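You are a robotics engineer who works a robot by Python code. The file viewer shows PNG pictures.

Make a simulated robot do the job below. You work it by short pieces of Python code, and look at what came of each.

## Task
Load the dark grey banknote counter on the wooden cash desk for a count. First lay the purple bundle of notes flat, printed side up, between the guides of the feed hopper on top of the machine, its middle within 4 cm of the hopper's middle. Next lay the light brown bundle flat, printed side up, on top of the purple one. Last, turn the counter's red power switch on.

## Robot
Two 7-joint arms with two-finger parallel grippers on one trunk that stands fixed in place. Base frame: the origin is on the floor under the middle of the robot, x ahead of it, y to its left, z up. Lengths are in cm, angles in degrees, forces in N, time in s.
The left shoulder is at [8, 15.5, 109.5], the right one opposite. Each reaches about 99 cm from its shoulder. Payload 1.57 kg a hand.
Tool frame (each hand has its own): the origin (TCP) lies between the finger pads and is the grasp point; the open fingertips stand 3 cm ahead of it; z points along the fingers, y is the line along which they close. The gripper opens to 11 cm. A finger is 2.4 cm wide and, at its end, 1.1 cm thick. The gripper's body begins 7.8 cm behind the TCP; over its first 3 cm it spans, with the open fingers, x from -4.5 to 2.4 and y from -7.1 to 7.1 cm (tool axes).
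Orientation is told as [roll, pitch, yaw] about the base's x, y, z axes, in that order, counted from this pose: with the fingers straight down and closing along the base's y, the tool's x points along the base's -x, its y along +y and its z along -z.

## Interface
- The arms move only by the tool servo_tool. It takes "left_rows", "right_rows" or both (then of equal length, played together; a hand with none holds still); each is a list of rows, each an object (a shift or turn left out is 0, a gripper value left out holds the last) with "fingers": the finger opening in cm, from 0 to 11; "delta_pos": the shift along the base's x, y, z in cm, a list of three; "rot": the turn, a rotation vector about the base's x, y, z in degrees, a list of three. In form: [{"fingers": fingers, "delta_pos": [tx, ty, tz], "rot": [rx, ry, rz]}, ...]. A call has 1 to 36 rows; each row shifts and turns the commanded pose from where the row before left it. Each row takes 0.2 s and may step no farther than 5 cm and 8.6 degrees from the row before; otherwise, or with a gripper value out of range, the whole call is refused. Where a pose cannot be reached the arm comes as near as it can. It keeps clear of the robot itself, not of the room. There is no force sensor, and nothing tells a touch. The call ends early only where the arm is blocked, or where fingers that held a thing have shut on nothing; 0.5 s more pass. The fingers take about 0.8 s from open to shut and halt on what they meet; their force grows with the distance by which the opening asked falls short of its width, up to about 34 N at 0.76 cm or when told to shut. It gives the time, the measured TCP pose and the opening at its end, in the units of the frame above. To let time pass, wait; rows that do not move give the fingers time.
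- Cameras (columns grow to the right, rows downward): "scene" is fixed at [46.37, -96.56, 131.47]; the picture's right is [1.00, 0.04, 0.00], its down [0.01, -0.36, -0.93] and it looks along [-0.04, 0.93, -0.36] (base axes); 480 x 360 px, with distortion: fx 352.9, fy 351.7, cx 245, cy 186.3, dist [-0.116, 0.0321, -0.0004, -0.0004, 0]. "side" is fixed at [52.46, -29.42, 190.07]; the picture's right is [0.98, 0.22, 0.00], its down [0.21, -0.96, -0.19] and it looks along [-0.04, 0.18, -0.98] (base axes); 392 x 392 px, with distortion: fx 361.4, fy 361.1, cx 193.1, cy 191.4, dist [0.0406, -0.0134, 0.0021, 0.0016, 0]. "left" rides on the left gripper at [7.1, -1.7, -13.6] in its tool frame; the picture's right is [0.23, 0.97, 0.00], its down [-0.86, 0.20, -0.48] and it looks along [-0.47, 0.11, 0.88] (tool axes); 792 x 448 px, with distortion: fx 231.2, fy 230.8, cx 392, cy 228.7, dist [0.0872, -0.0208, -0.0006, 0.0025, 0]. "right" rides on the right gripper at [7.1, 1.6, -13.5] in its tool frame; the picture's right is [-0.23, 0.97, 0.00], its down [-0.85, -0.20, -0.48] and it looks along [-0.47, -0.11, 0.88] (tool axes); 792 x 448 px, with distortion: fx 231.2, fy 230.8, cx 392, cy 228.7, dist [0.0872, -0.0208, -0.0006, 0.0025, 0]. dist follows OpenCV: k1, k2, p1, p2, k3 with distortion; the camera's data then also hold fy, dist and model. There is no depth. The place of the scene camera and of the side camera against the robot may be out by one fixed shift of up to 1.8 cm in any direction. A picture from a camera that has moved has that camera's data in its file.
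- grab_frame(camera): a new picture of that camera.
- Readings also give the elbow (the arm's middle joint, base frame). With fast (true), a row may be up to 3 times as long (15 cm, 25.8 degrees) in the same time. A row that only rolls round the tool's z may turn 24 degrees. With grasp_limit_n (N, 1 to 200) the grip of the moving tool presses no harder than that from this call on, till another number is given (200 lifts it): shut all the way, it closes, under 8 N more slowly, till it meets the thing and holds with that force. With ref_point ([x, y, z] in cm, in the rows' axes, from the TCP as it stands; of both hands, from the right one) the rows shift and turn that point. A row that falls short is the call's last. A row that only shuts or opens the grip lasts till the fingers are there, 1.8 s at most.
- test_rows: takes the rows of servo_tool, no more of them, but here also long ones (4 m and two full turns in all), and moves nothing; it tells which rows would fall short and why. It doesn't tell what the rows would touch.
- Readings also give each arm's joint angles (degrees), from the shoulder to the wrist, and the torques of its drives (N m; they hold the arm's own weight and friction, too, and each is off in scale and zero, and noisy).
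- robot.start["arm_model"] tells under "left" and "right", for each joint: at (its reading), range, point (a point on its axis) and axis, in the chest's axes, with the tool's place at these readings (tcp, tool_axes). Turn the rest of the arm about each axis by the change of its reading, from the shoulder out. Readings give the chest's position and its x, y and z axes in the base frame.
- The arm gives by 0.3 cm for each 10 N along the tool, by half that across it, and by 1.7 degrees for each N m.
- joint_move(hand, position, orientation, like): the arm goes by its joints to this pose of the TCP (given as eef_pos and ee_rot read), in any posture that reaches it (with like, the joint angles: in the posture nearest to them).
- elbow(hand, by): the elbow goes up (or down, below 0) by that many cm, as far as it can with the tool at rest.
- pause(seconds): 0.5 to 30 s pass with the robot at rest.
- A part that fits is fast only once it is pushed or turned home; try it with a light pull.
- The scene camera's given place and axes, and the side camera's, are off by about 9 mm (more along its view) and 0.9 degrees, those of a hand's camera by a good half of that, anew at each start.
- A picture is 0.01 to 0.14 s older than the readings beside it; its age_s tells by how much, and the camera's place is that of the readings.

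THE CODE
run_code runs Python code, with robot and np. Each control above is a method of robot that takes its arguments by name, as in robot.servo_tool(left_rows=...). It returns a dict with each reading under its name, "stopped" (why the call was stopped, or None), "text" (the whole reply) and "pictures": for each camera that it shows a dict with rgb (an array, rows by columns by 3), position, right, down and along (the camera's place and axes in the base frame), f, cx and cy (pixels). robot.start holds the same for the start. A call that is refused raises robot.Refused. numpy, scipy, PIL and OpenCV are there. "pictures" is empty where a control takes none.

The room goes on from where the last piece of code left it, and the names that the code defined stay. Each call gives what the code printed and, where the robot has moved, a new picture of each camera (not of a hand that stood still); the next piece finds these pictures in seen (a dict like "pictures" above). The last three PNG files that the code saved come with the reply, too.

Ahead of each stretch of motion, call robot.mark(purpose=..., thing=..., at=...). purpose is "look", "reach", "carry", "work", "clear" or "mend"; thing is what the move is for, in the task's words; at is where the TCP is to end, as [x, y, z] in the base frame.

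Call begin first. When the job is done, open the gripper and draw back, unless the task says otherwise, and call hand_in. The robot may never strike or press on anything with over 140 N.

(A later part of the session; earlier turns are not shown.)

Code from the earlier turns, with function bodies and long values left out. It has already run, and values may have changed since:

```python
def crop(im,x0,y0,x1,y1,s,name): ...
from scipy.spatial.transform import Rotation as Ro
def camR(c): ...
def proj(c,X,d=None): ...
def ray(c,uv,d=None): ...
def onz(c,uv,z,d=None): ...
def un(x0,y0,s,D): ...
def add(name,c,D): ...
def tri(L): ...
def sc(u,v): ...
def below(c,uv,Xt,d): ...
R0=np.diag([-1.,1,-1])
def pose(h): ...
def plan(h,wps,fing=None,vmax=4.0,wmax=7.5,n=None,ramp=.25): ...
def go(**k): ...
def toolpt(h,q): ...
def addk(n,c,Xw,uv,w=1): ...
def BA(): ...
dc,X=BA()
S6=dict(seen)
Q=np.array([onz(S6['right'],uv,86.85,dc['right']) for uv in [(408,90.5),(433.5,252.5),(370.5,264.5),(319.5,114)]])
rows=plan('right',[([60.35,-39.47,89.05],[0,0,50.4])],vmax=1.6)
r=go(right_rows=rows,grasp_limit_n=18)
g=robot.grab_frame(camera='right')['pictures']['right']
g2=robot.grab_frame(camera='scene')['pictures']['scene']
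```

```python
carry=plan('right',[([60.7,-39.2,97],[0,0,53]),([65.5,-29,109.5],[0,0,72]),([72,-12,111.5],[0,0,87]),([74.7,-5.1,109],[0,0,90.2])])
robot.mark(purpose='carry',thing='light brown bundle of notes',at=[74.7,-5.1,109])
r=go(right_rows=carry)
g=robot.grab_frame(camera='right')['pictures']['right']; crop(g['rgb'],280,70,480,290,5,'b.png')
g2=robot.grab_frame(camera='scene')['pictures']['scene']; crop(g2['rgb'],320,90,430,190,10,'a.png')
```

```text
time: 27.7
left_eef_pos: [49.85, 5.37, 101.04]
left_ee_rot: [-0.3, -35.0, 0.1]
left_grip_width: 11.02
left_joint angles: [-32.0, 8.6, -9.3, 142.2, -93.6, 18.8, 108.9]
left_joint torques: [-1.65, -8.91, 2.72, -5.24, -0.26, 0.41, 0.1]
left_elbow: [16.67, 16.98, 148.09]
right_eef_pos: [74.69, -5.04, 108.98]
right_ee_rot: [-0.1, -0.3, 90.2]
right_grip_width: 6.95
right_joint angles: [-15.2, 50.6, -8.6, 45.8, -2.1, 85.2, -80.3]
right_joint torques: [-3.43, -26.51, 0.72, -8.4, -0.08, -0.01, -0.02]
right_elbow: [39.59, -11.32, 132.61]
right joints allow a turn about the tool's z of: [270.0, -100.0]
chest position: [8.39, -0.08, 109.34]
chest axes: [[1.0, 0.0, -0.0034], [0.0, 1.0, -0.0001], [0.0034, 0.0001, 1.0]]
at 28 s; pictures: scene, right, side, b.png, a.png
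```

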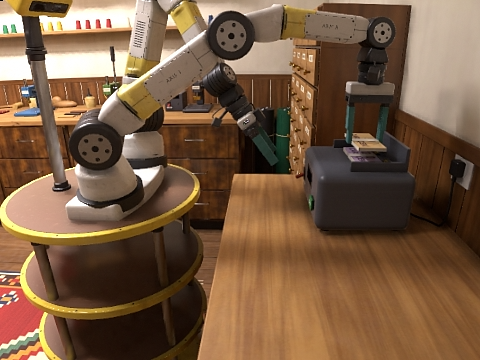

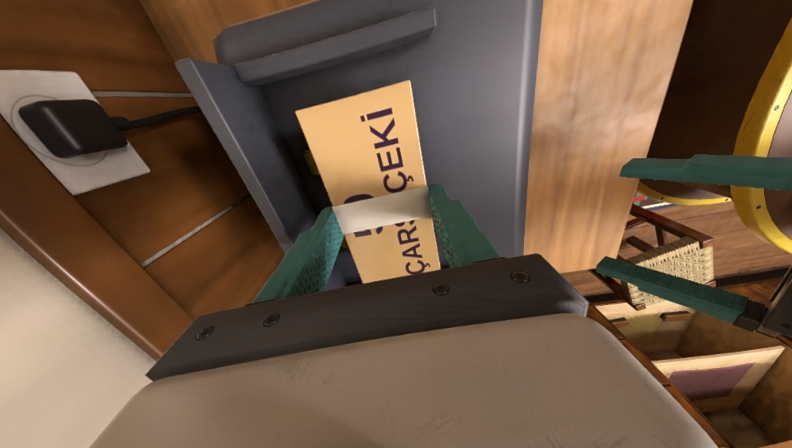

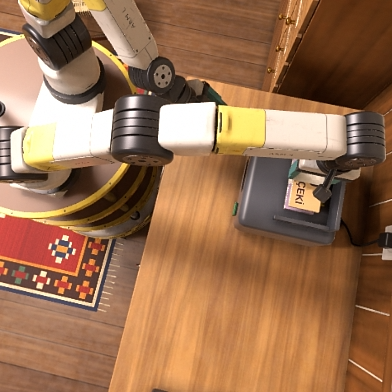

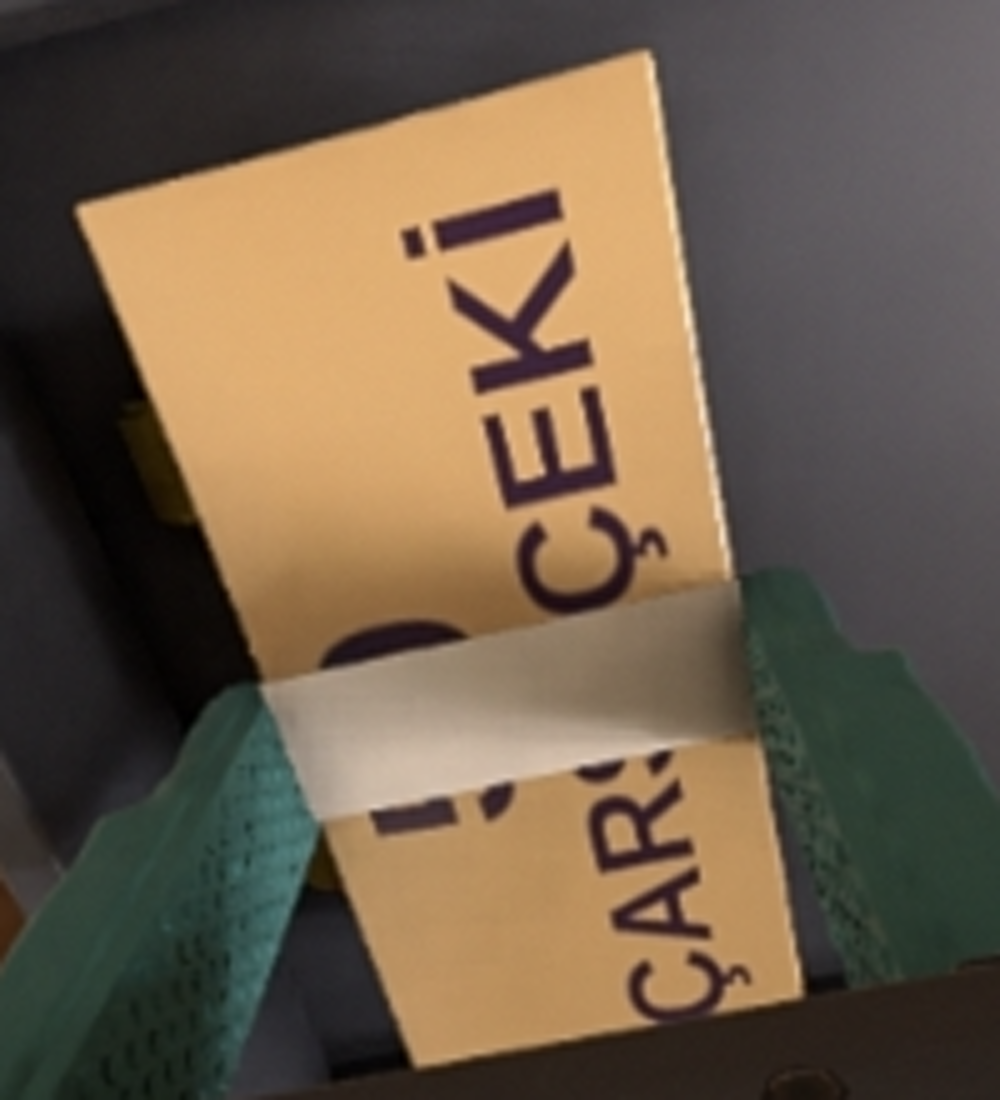

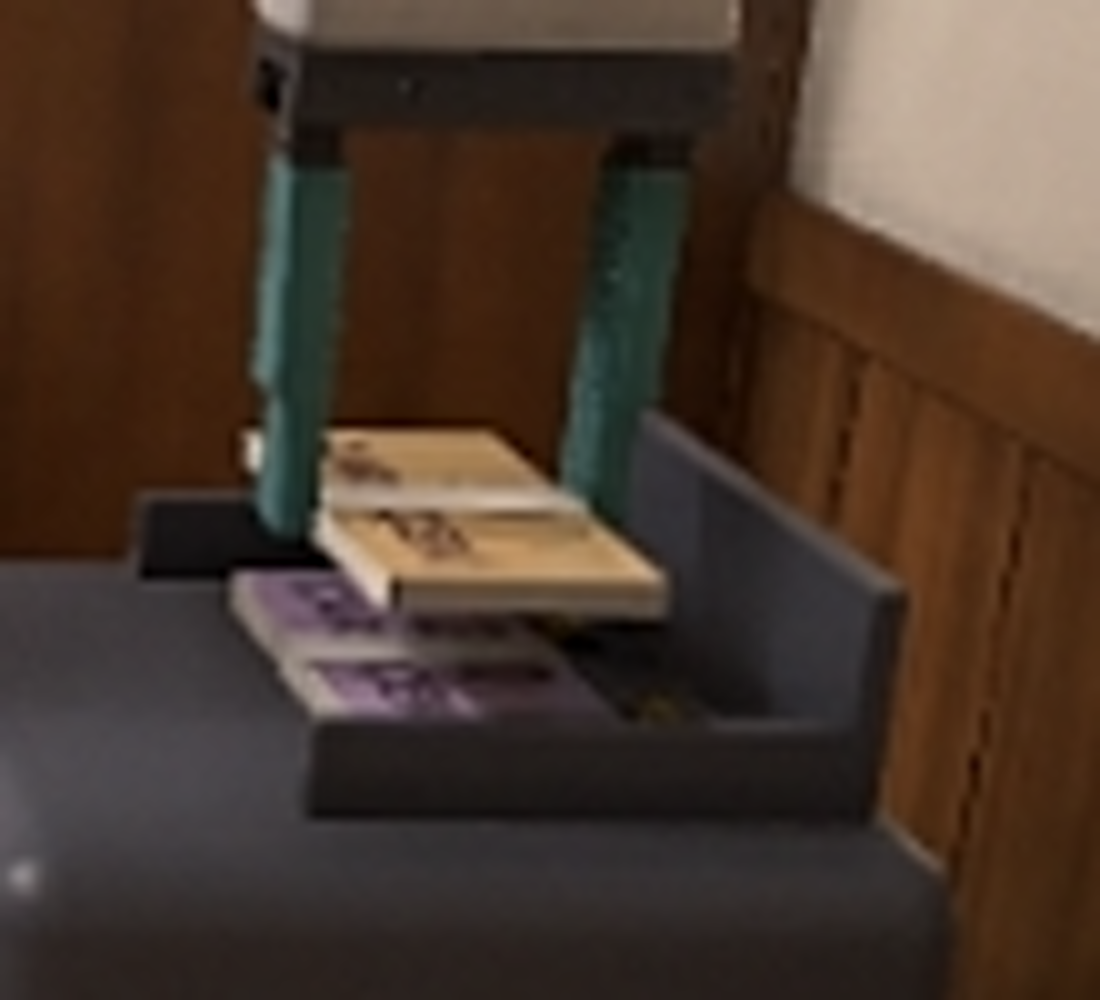

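```python
robot.mark(purpose='carry',thing='light brown bundle of notes',at=[74.8,-4.95,105.55])
r=go(right_rows=plan('right',[([74.8,-4.95,105.55],[0,0,90.2])],vmax=1.3))
g=robot.grab_frame(camera='right')['pictures']['right']; crop(g['rgb'],220,0,500,290,4,'b.png')
g2=robot.grab_frame(camera='scene')['pictures']['scene']; crop(g2['rgb'],320,90,430,190,10,'a.png')
```

```text
time: 28.9
left_eef_pos: [49.84, 5.37, 101.04]
left_ee_rot: [-0.3, -35.0, 0.0]
left_grip_width: 11.02
left_joint angles: [-32.0, 8.6, -9.3, 142.2, -93.6, 18.8, 108.9]
left_joint torques: [-1.16, -8.44, 2.77, -5.88, -0.39, 0.35, 0.11]
left_elbow: [16.67, 16.98, 148.09]
right_eef_pos: [74.92, -5.06, 105.69]
right_ee_rot: [-0.2, 0.1, 90.1]
right_grip_width: 6.95
right_joint angles: [-15.2, 51.1, -8.6, 50.3, -2.6, 80.2, -79.9]
right_joint torques: [-3.09, -24.19, 1.04, -8.01, -0.02, 0.07, -0.04]
right_elbow: [39.76, -11.05, 132.01]
right joints allow a turn about the tool's z of: [270.0, -100.0]
chest position: [8.37, -0.08, 109.34]
chest axes: [[1.0, 0.0, -0.0032], [0.0, 1.0, -0.0001], [0.0032, 0.0001, 1.0]]
at 29 s; pictures: scene, right, side, b.png, a.png
```

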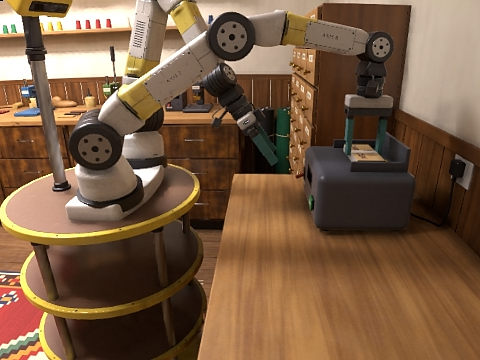

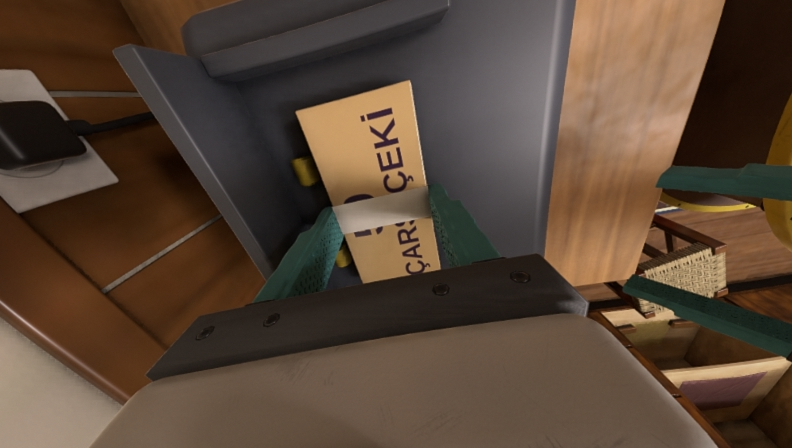

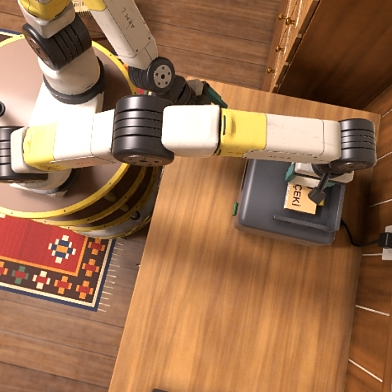

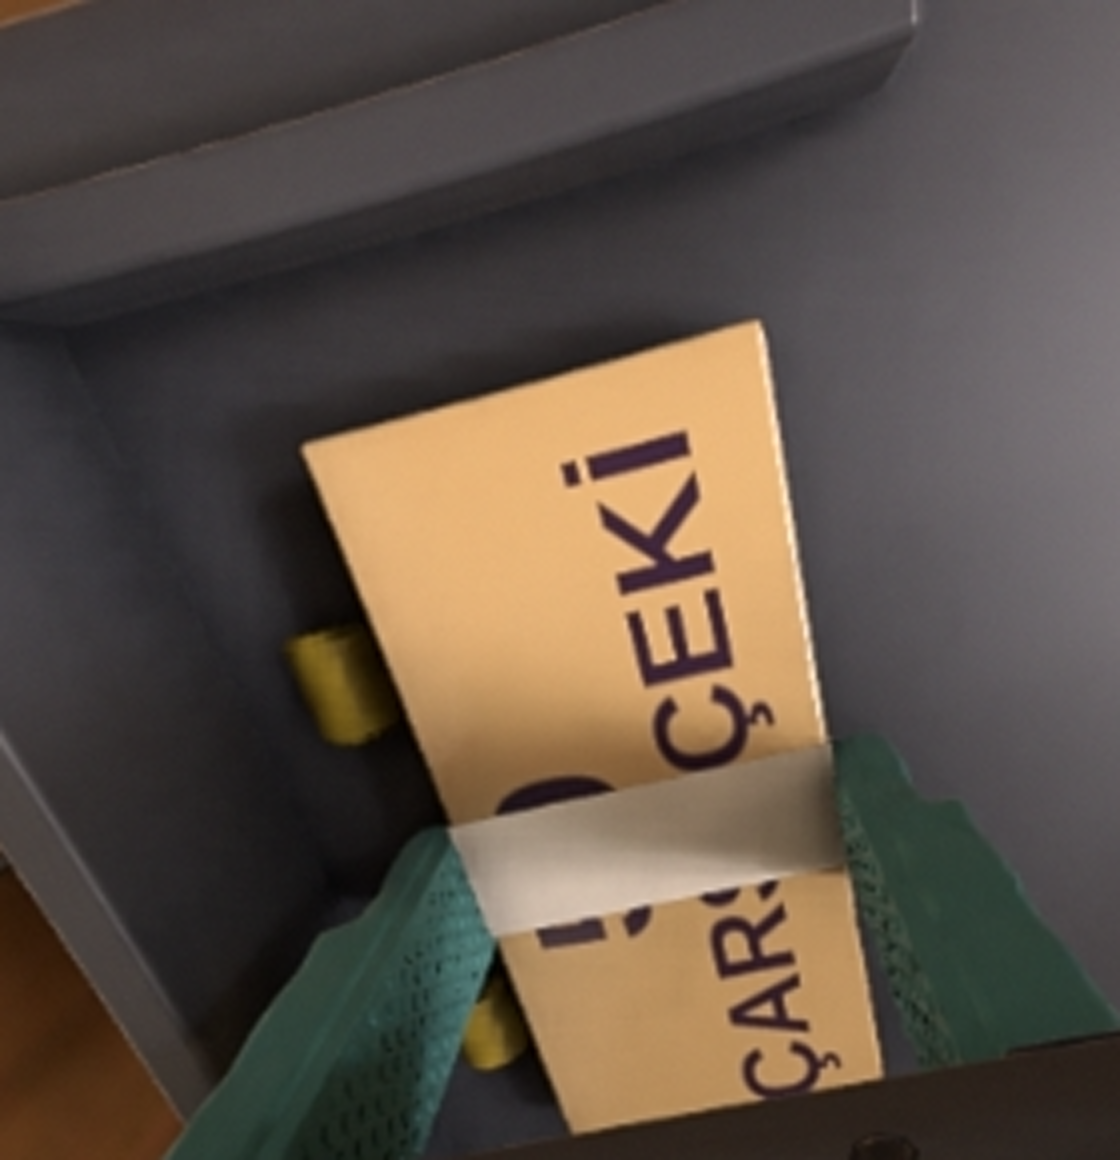

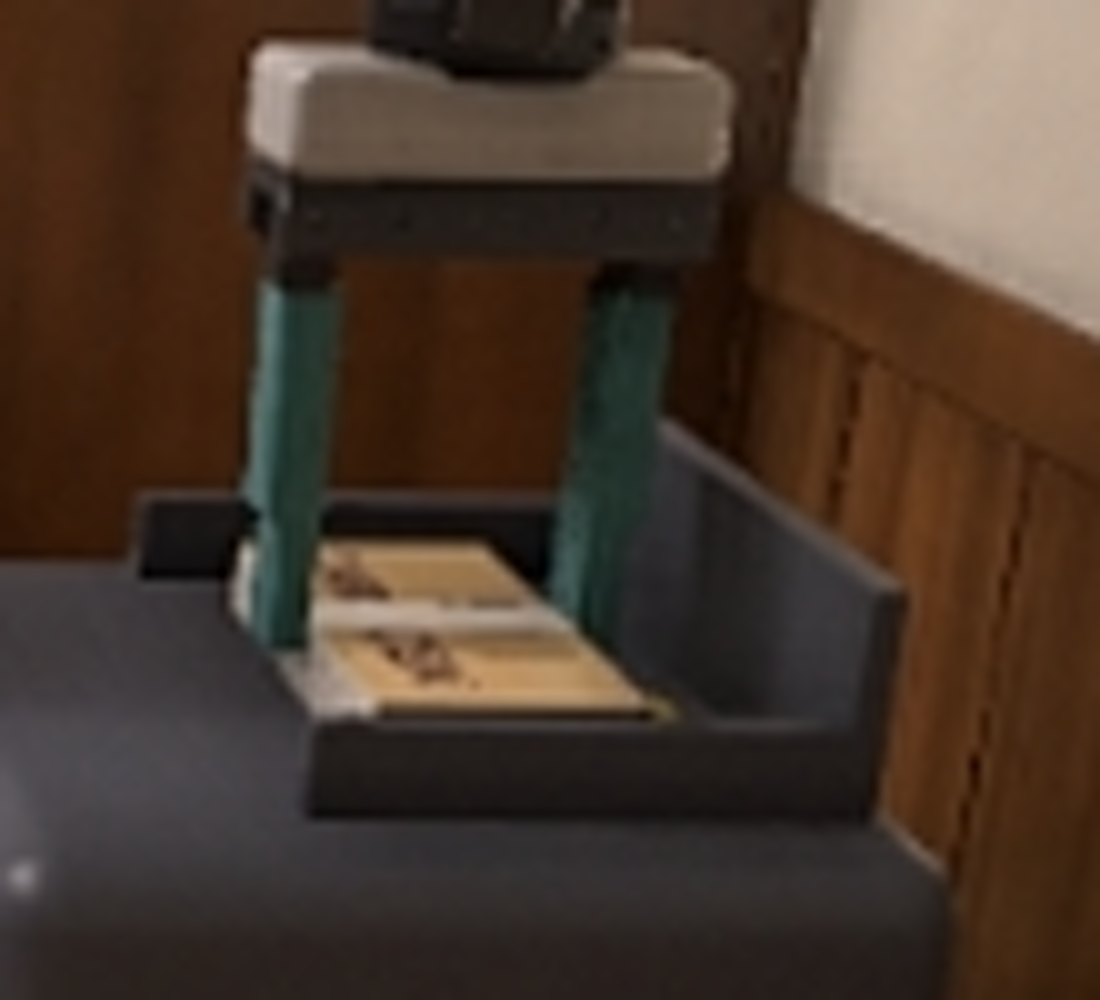

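```python
robot.mark(purpose='clear',thing='light brown bundle of notes',at=[58,-29,118])
rows=[dict(fingers=8.7)]+plan('right',[([74.6,-5.4,111],[0,0,90]),([68,-15,116.5],[0,0,85]),([58,-29,118],[0,0,75])])
rows[7]['fingers']=11
r=go(right_rows=rows)
```

```text
time: 32.8
left_eef_pos: [49.84, 5.25, 101.11]
left_ee_rot: [-0.2, -35.0, 0.0]
left_grip_width: 11.02
left_joint angles: [-31.9, 8.7, -9.3, 142.1, -93.6, 18.7, 108.8]
left_joint torques: [-1.83, -8.49, 2.38, -5.66, -0.33, 0.38, 0.21]
left_elbow: [16.42, 16.99, 147.62]
right_eef_pos: [57.83, -28.87, 117.91]
right_ee_rot: [0.4, 0.3, 75.2]
right_grip_width: 11.0
right_joint angles: [-3.6, 17.9, -17.0, 81.9, -4.1, 79.1, -87.0]
right_joint torques: [-2.42, -16.64, 0.85, -8.25, -0.23, 0.02, 0.05]
right_elbow: [23.64, -21.3, 145.15]
right joints allow a turn about the tool's z of: [310.0, -90.0]
chest position: [8.31, -0.12, 109.46]
chest axes: [[1.0, 0.0, -0.0027], [0.0, 1.0, 0.0004], [0.0027, -0.0004, 1.0]]
at 33 s; pictures: scene, right, side
```

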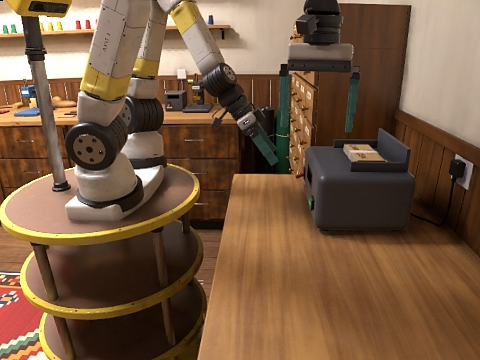

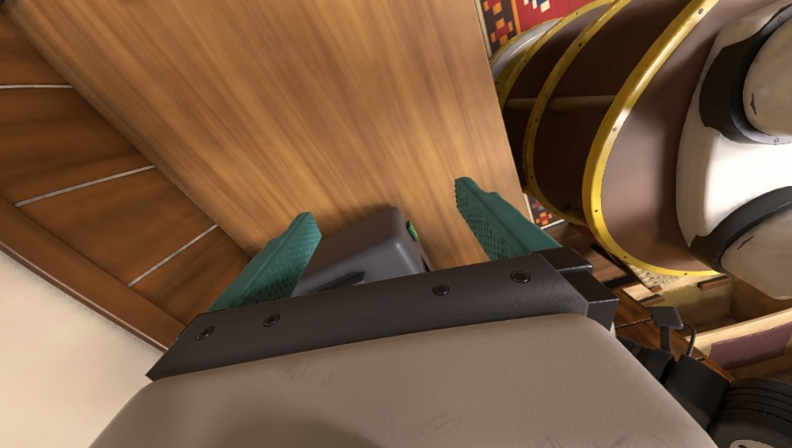

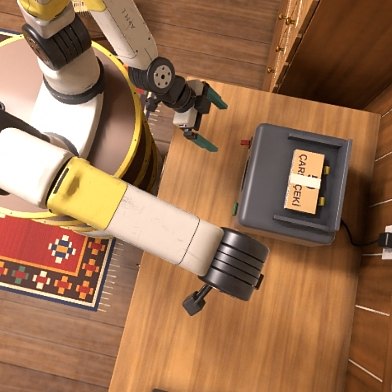

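```python
S7=dict(seen); S7['left']=robot.grab_frame(camera='left')['pictures']['left']
crop(S7['side']['rgb'],225,110,365,255,7,'b.png')
crop(S7['scene']['rgb'],285,160,325,200,24,'a.png')
crop(S7['left']['rgb'],350,170,420,240,12,'c.png')
```

```text
at 33 s; pictures: b.png, a.png, c.png
```

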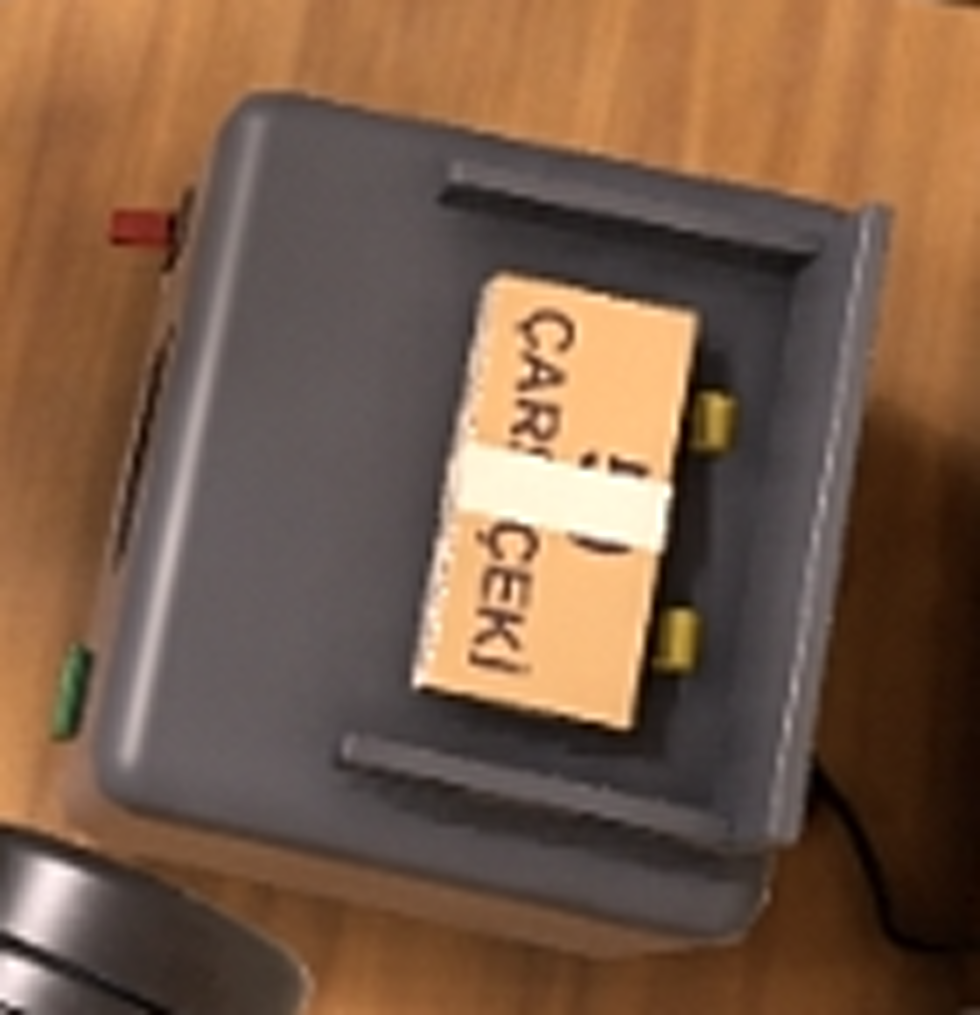

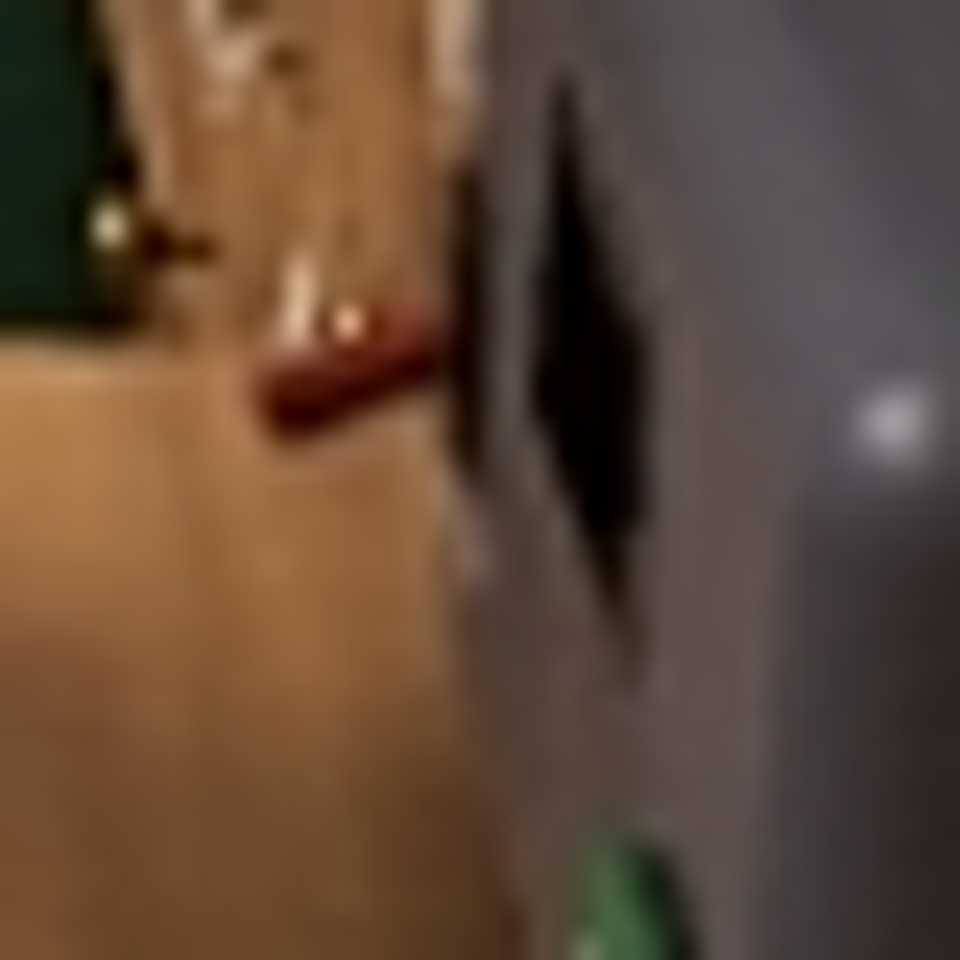

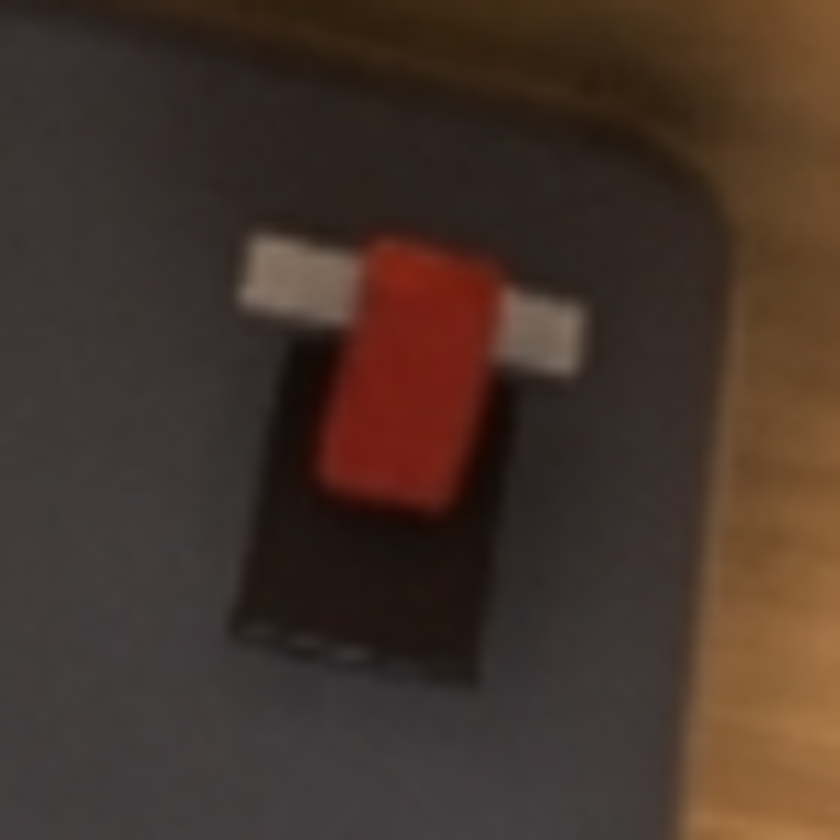

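```python
def ony(c,uv,y,d):
    o,v=ray(c,uv,d); return o+v*(y-o[1])/v[1]
def onx(c,uv,x,d):
    o,v=ray(c,uv,d); return o+v*(x-o[0])/v[0]
uS=un(285,160,24,dict(tip=(262,400),tipb=(280,445),base=(445,335),pt=(460,165),pb=(465,475)))
uL=un(350,170,12,dict(tip=(436,275),tipb=(438,245),base=(385,503),p1=(232,640),p2=(478,688),p3=(292,338),p4=(518,378)))
print('tip',tri([ray(S7['scene'],uS['tip'],dc['scene']),ray(S7['left'],uL['tip'],dc['left'])]))
for k in uS: print(k,ony(S7['scene'],uS[k],4.8,dc['scene']))
for k in uL: print(k,onx(S7['left'],uL[k],58.5 if 'tip' in k else 60.8,dc['left']))
for s in (-1,1): print(proj(S7['left'],[toolpt('left',[a,s*5.5,3]) for a in (.9,-.9)],dc['left']),proj(S7['scene'],[toolpt('left',[a,s*5.5,3]) for a in (.9,-.9)],dc['scene']))
for t,a in [(45,0),(50,0),(55,0),(60,0),(55,10),(60,15),(65,15)]:
    R=Ro.from_euler('xyz',[0,-t,a],degrees=True)
    tcp=np.array([59.5,4.8,90.8])-R.apply(R0@np.array([-1,0,3.]))
    rows=plan('left',[(tcp-[1.5,0,0],[0,-t,a])])+[dict(delta_pos=[1.5,0,0]),dict(delta_pos=[0,0,3]),dict(delta_pos=[-2,0,0])]
    print(t,a,tcp,robot.test_rows(left_rows=rows)['text'])
crop(S7['scene']['rgb'],205,80,325,200,8,'a.png')
```

```text
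tip [58.36  4.89 92.52]
tip [58.43  4.8  92.68]
tipb [58.68  4.8  92.08]
base [60.69  4.8  93.57]
pt [60.76  4.8  95.84]
pb [61.04  4.8  91.69]
tip [58.5   4.87 92.24]
tipb [58.5   4.84 91.89]
base [60.8   4.91 93.49]
p1 [60.8   3.66 95.39]
p2 [60.8   6.14 95.36]
p3 [60.8   3.65 91.78]
p4 [60.8   6.06 91.66]
[[322.07 183.38]
 [320.09 205.94]] [[271.19 164.2 ]
 [276.48 160.77]]
[[465.76 214.74]
 [457.21 234.36]] [[270.1  153.23]
 [274.89 150.08]]
45 0 [56.67  4.8  92.21] every row is in reach
50 0 [56.56  4.8  91.96] every row is in reach
55 0 [56.47  4.8  91.7 ] left hand would fall short: row 7 (row 7: joint 4 at its end (1 is at the shoulder); short by 0.4 cm and 0.0 degrees; no clear posture reaches the last pose from here; it does with the tool turned by [-6.0, 11.0, -9.0] degrees about the base axes)
60 0 [56.4   4.8  91.43] left hand would fall short: row 3, 4, 8 (row 3: joint 4 at its end (1 is at the shoulder); short by 1.8 cm and 4.0 degrees; no clear posture reaches the last pose from here; it does with the tool turned by [-5.0, 11.0, -9.0] degrees about the base axes)
55 10 [56.52  4.27 91.7 ] every row is in reach
60 15 [56.51  4.   91.43] every row is in reach
65 15 [56.47  3.99 91.16] every row is in reach
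at 33 s; pictures: scene, side, a.png
```

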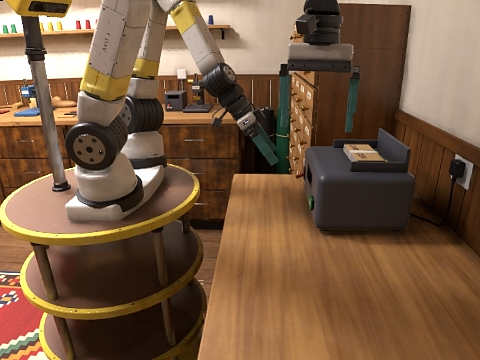

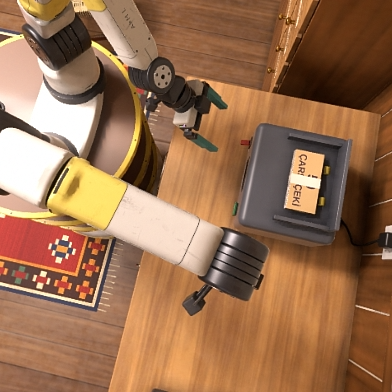

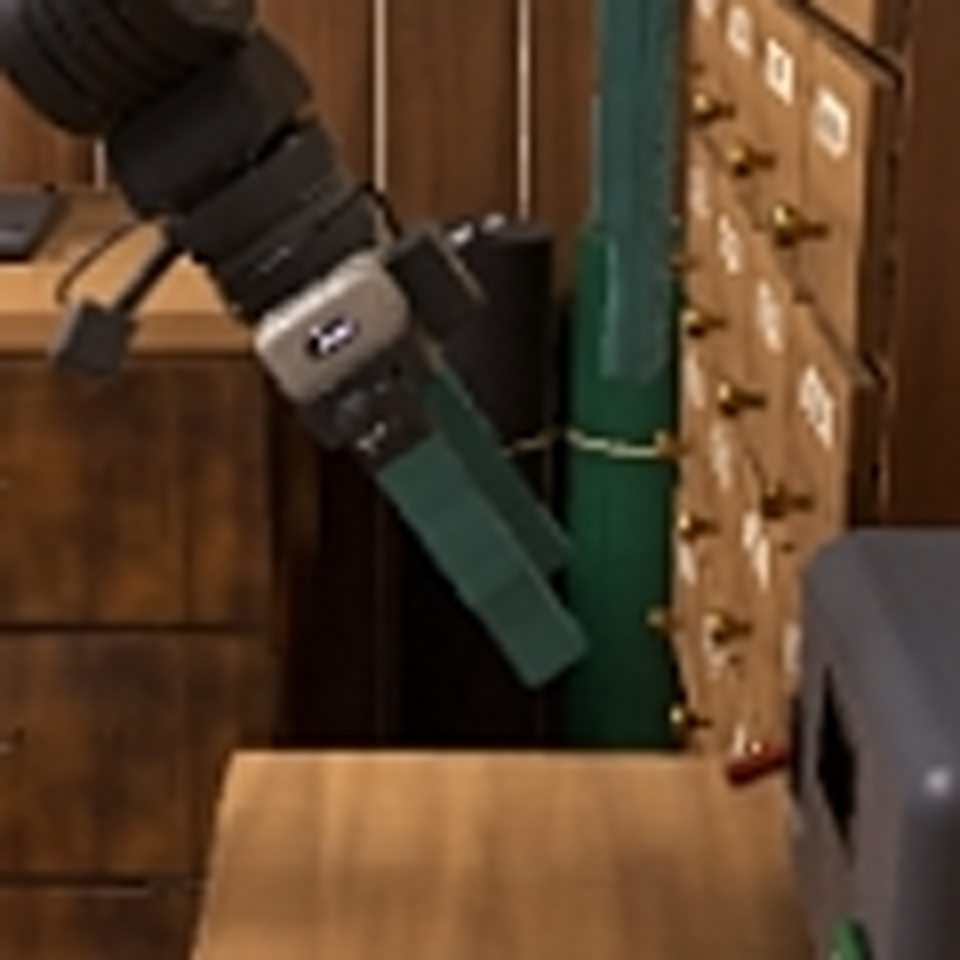

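```python
ORI=[0,-58,15]
RL=Ro.from_euler('xyz',ORI,degrees=True)
def tcpU(ux,uz,uy=5.1): return np.array([ux,uy,uz])-RL.apply(R0@np.array([-1.15,0,3.]))
rows=plan('left',[(tcpU(56.3,93.0,4.9),[0,-52,12]),(tcpU(58.0,90.7,4.9),ORI)],fing=0,vmax=2.2,wmax=5)
t=robot.test_rows(left_rows=rows+[dict(delta_pos=[1.6,.2,0]),dict(delta_pos=[-.7,0,3.2]),dict(delta_pos=[-1.5,0,0])])['text']; print(len(rows),t)
if t.startswith('every row'):
    robot.mark(purpose='reach',thing='red power switch',at=[float(a) for a in tcpU(58.0,90.7,4.9)])
    r=go(left_rows=rows)
    g=robot.grab_frame(camera='left')['pictures']['left']; crop(g['rgb'],320,160,460,300,7,'b.png')
    g2=robot.grab_frame(camera='scene')['pictures']['scene']; crop(g2['rgb'],270,150,325,205,18,'a.png')
    g3=robot.grab_frame(camera='side')['pictures']['side']; crop(g3['rgb'],210,115,270,175,16,'c.png')
```

```text
8 every row is in reach
time: 35.5
left_eef_pos: [54.96, 4.17, 91.27]
left_ee_rot: [-0.2, -58.2, 15.0]
left_grip_width: 0.01
left_joint angles: [-27.7, 41.0, 2.6, 141.7, -130.8, 64.1, 171.1]
left_joint torques: [-2.06, -16.88, 2.47, -1.66, -0.29, 1.36, 0.24]
left_elbow: [33.54, 6.79, 138.49]
right_eef_pos: [57.95, -28.97, 117.85]
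right_ee_rot: [0.4, 0.3, 75.2]
right_grip_width: 11.0
right_joint angles: [-3.6, 17.8, -17.0, 81.9, -4.2, 79.2, -87.0]
right_joint torques: [-2.25, -15.93, 0.94, -8.41, -0.14, 0.09, -0.01]
right_elbow: [23.5, -21.26, 145.12]
left joints allow a turn about the tool's z of: [170.0, -50.0]
chest position: [8.35, -0.16, 109.45]
chest axes: [[1.0, 0.0, -0.0031], [0.0, 1.0, 0.0007], [0.0031, -0.0007, 1.0]]
at 36 s; pictures: scene, left, side, b.png, a.png, c.png
```

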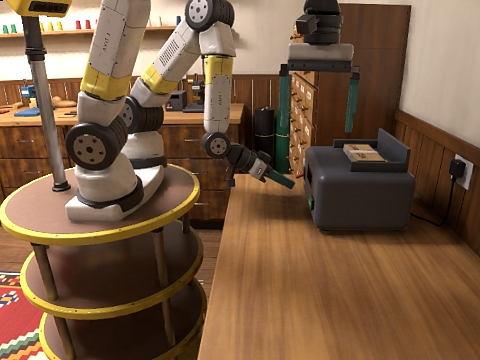

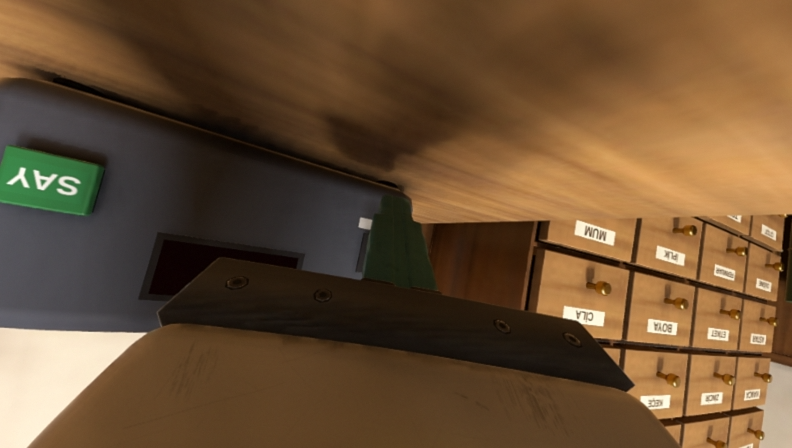

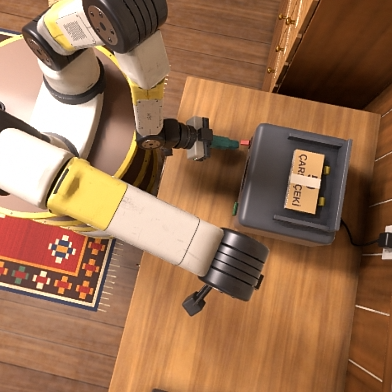

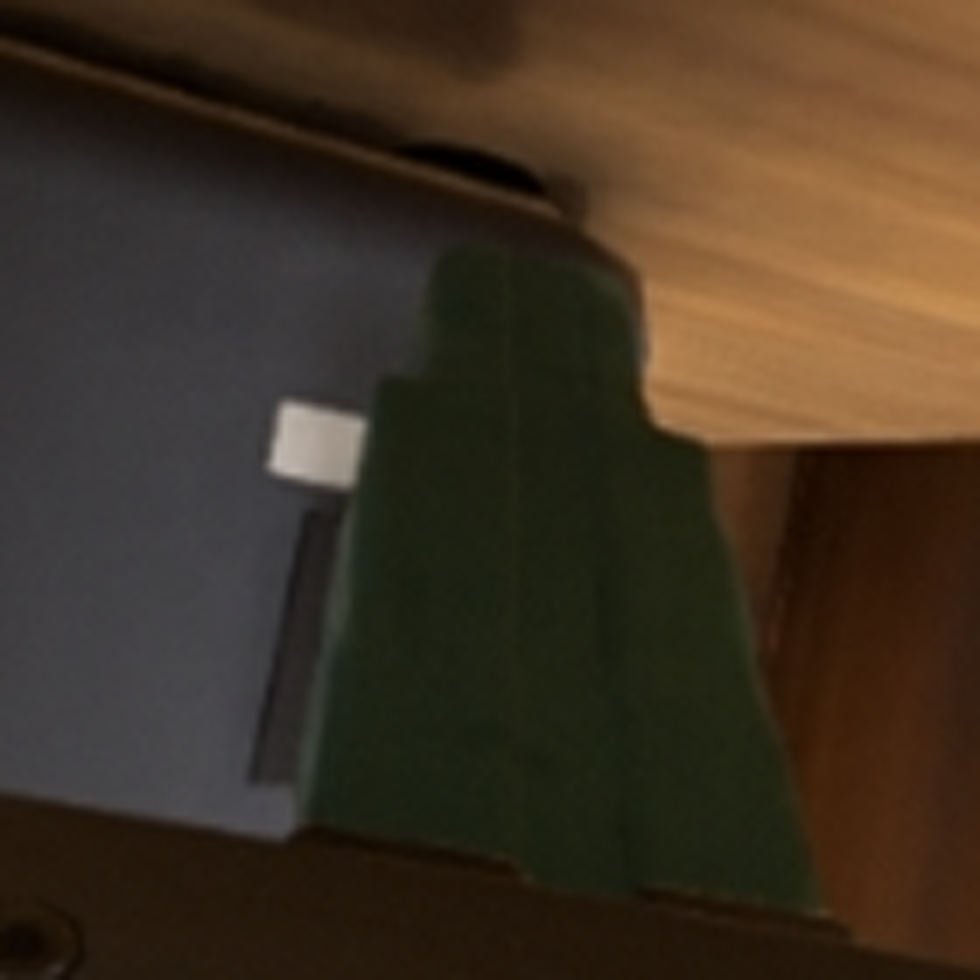

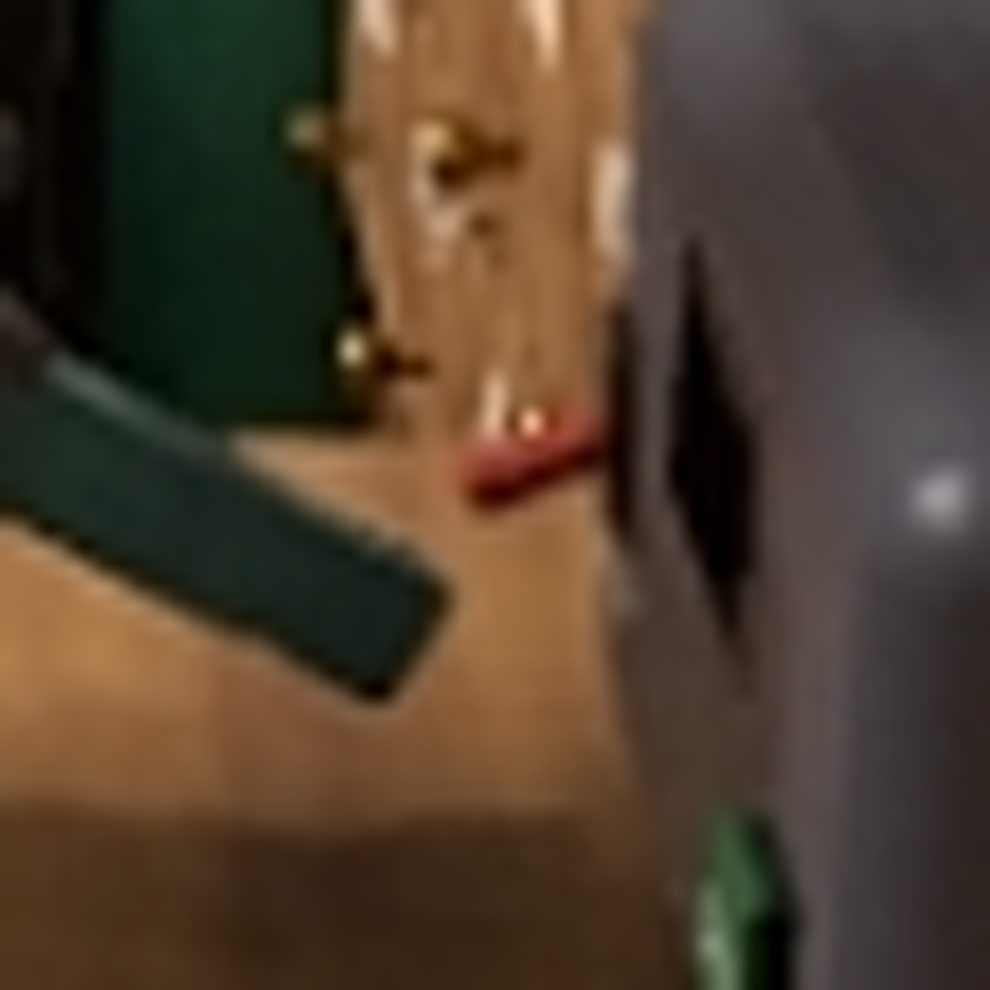

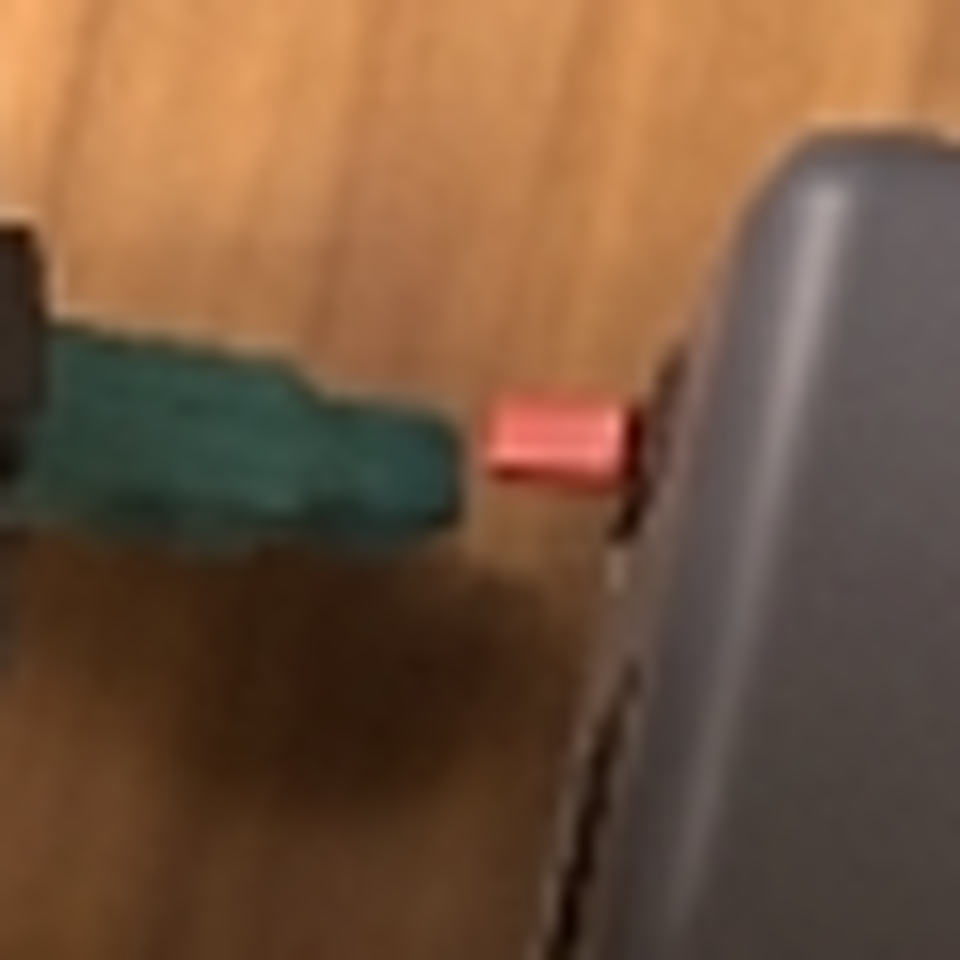

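```python
U=np.array([[58,4.9,90.7],[58.8,5.05,90.75],[59.5,5.15,90.95],[59.6,5.2,91.35],[59.42,5.2,91.85],[59.25,5.2,92.35],[59.15,5.2,92.85],[59.1,5.2,93.35],[59.1,5.2,93.75]])
rows=[dict(delta_pos=[float(a) for a in d]) for d in np.diff(U,axis=0)]
t=robot.test_rows(left_rows=rows)['text']; print(t)
if t.startswith('every row'):
    robot.mark(purpose='work',thing='red power switch',at=[float(a) for a in tcpU(59.1,93.75,5.2)])
    r=go(left_rows=rows)
    g2=robot.grab_frame(camera='scene')['pictures']['scene']; crop(g2['rgb'],270,150,325,205,18,'a.png')
    g3=robot.grab_frame(camera='side')['pictures']['side']; crop(g3['rgb'],210,115,270,175,16,'c.png')
```

```text
every row is in reach
time: 37.4
left_eef_pos: [56.1, 4.52, 94.28]
left_ee_rot: [0.0, -58.1, 15.0]
left_grip_width: 0.01
left_joint angles: [-23.9, 35.8, 6.2, 140.9, -128.3, 61.5, 164.2]
left_joint torques: [-3.27, -15.49, 2.99, -2.85, -0.5, 1.57, 0.18]
left_elbow: [31.49, 9.34, 140.38]
right_eef_pos: [57.95, -28.96, 117.84]
right_ee_rot: [0.4, 0.3, 75.2]
right_grip_width: 11.0
right_joint angles: [-3.6, 17.8, -17.0, 81.9, -4.2, 79.2, -87.0]
right_joint torques: [-2.19, -16.51, 0.94, -8.22, -0.15, 0.05, 0.02]
right_elbow: [23.88, -21.39, 145.33]
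left joints allow a turn about the tool's z of: [230.0, -10.0]
chest position: [8.35, -0.15, 109.45]
chest axes: [[1.0, 0.0, -0.0031], [0.0, 1.0, 0.0006], [0.0031, -0.0006, 1.0]]
at 37 s; pictures: scene, left, side, a.png, c.png
```

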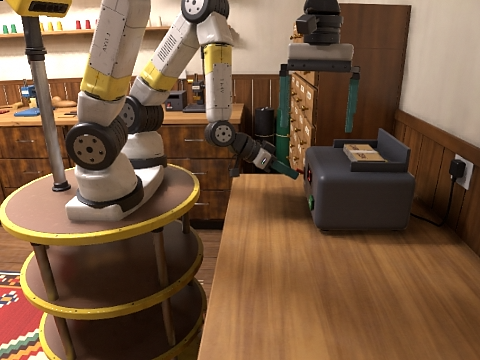

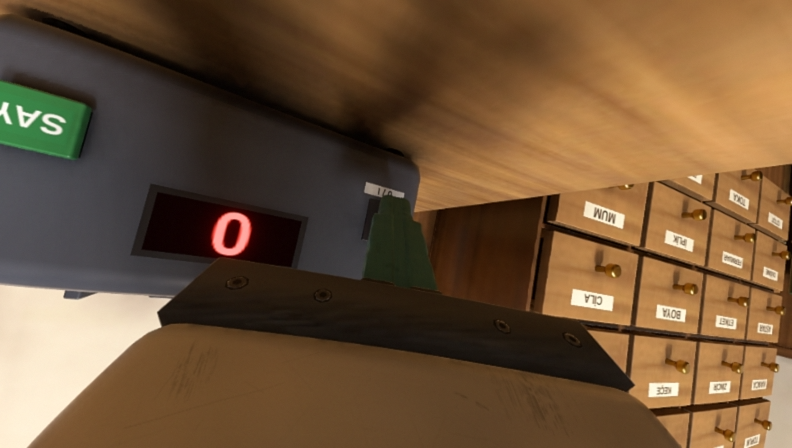

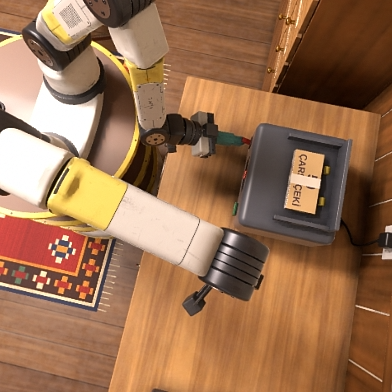

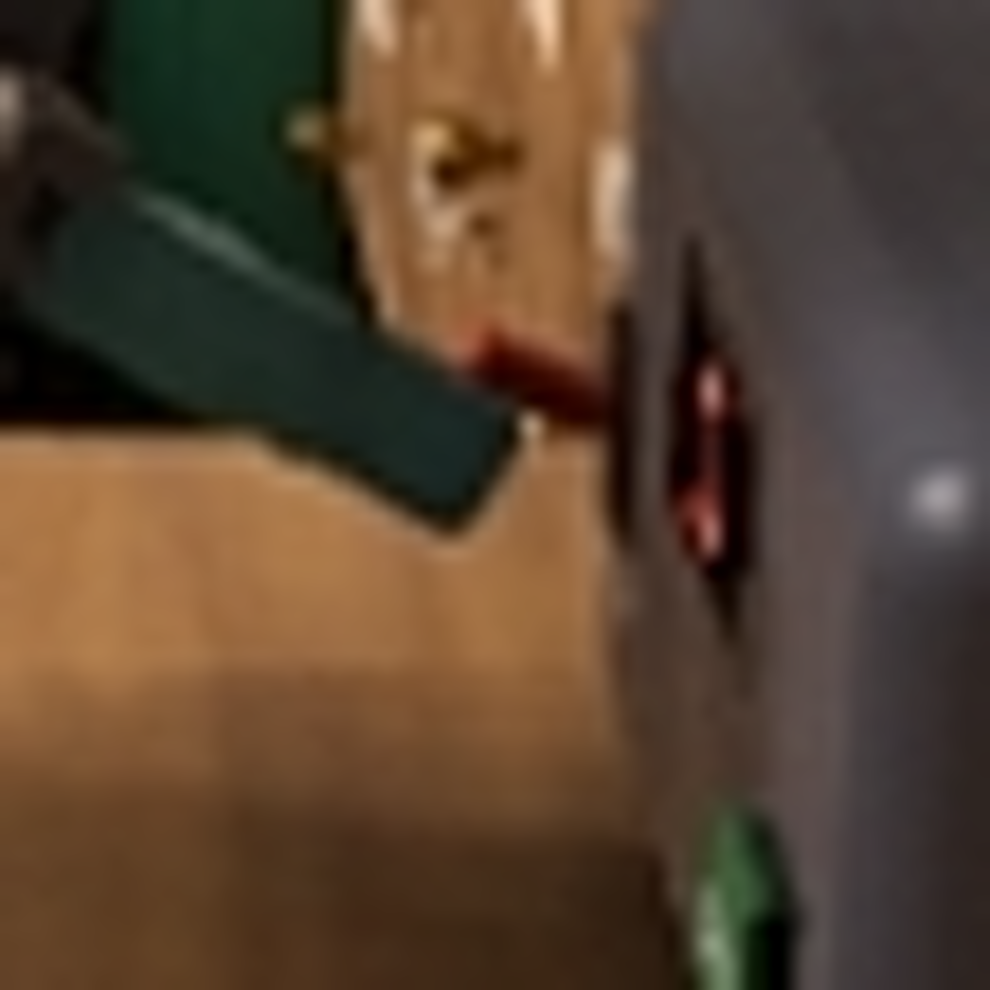

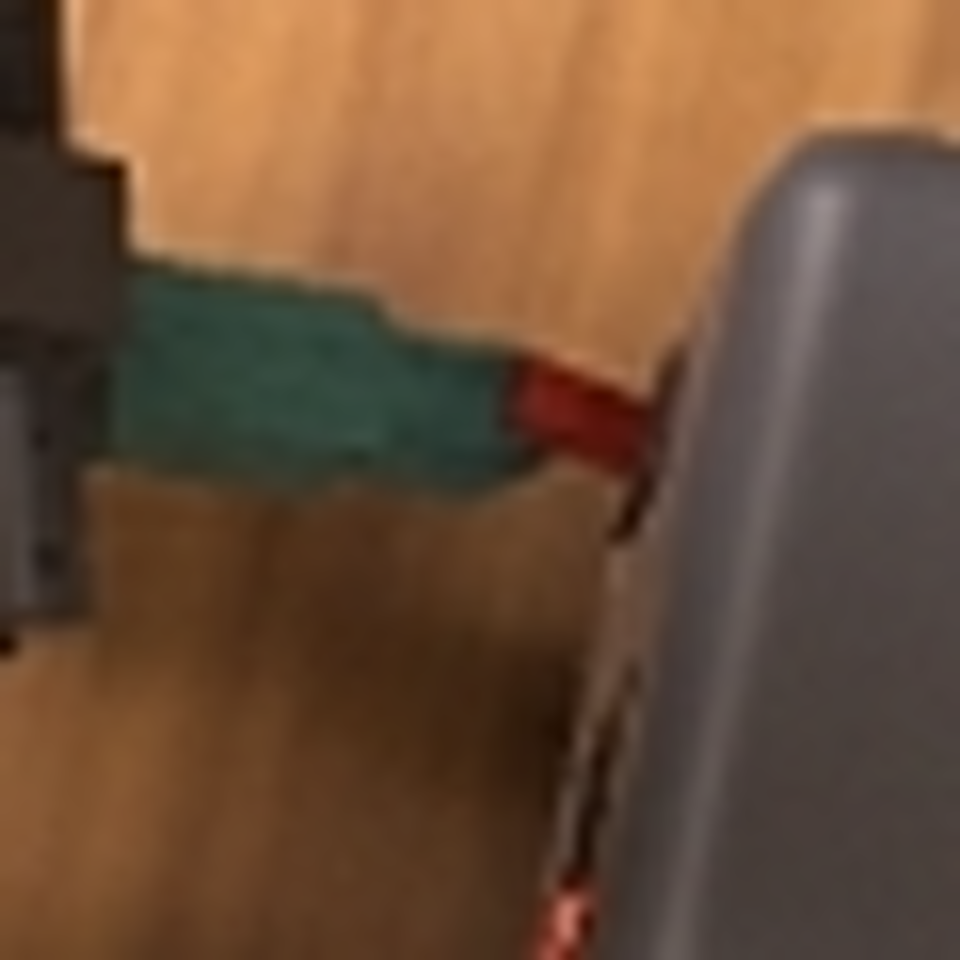

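```python
rows=plan('left',[([54.2,4.2,94.4],[0,-56,15]),([48.5,4.5,103],[0,-33,10])],vmax=2.5,wmax=5.5)
rows[4]['fingers']=11
t=robot.test_rows(left_rows=rows)['text']; print(len(rows),t)
if t.startswith('every row'):
    robot.mark(purpose='clear',thing='red power switch',at=[48.5,4.5,103])
    r=go(left_rows=rows)
    g2=robot.grab_frame(camera='scene')['pictures']['scene']; crop(g2['rgb'],280,115,430,240,7,'a.png')
    g3=robot.grab_frame(camera='side')['pictures']['side']; crop(g3['rgb'],225,110,365,255,7,'c.png')
    Qp=np.array([onz(S6['side'],uv,102.6,dc['side']) for uv in un(225,110,7,dict(a=(487,280),b=(686,320),c=(620,732),d=(416,685))).values()])
    print('purple middle',Qp.mean(0),'hopper middle',(X['GL']+X['GR']+X['BL']+X['BR'])[:2]/4)
```

```text
8 every row is in reach
time: 39.5
left_eef_pos: [48.52, 4.34, 103.08]
left_ee_rot: [0.3, -33.0, 9.7]
left_grip_width: 10.99
left_joint angles: [-20.9, 7.2, 9.3, 139.0, -72.2, 30.6, 100.3]
left_joint torques: [-2.35, -8.43, 2.5, -6.13, -0.49, 0.44, 0.1]
left_elbow: [15.79, 17.96, 148.05]
right_eef_pos: [57.96, -28.94, 117.84]
right_ee_rot: [0.4, 0.3, 75.2]
right_grip_width: 11.0
right_joint angles: [-3.6, 17.9, -17.0, 81.8, -4.2, 79.2, -87.0]
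right_joint torques: [-2.27, -16.7, 0.97, -8.12, -0.21, 0.0, 0.03]
right_elbow: [23.88, -21.39, 145.33]
left joints allow a turn about the tool's z of: [270.0, -70.0]
chest position: [8.31, -0.13, 109.46]
chest axes: [[1.0, 0.0, -0.0027], [0.0, 1.0, 0.0005], [0.0027, -0.0005, 1.0]]
purple middle [ 74.79  -5.22 102.6 ] hopper middle [75.86 -5.13]
at 39 s; pictures: scene, left, side, a.png, c.png
```

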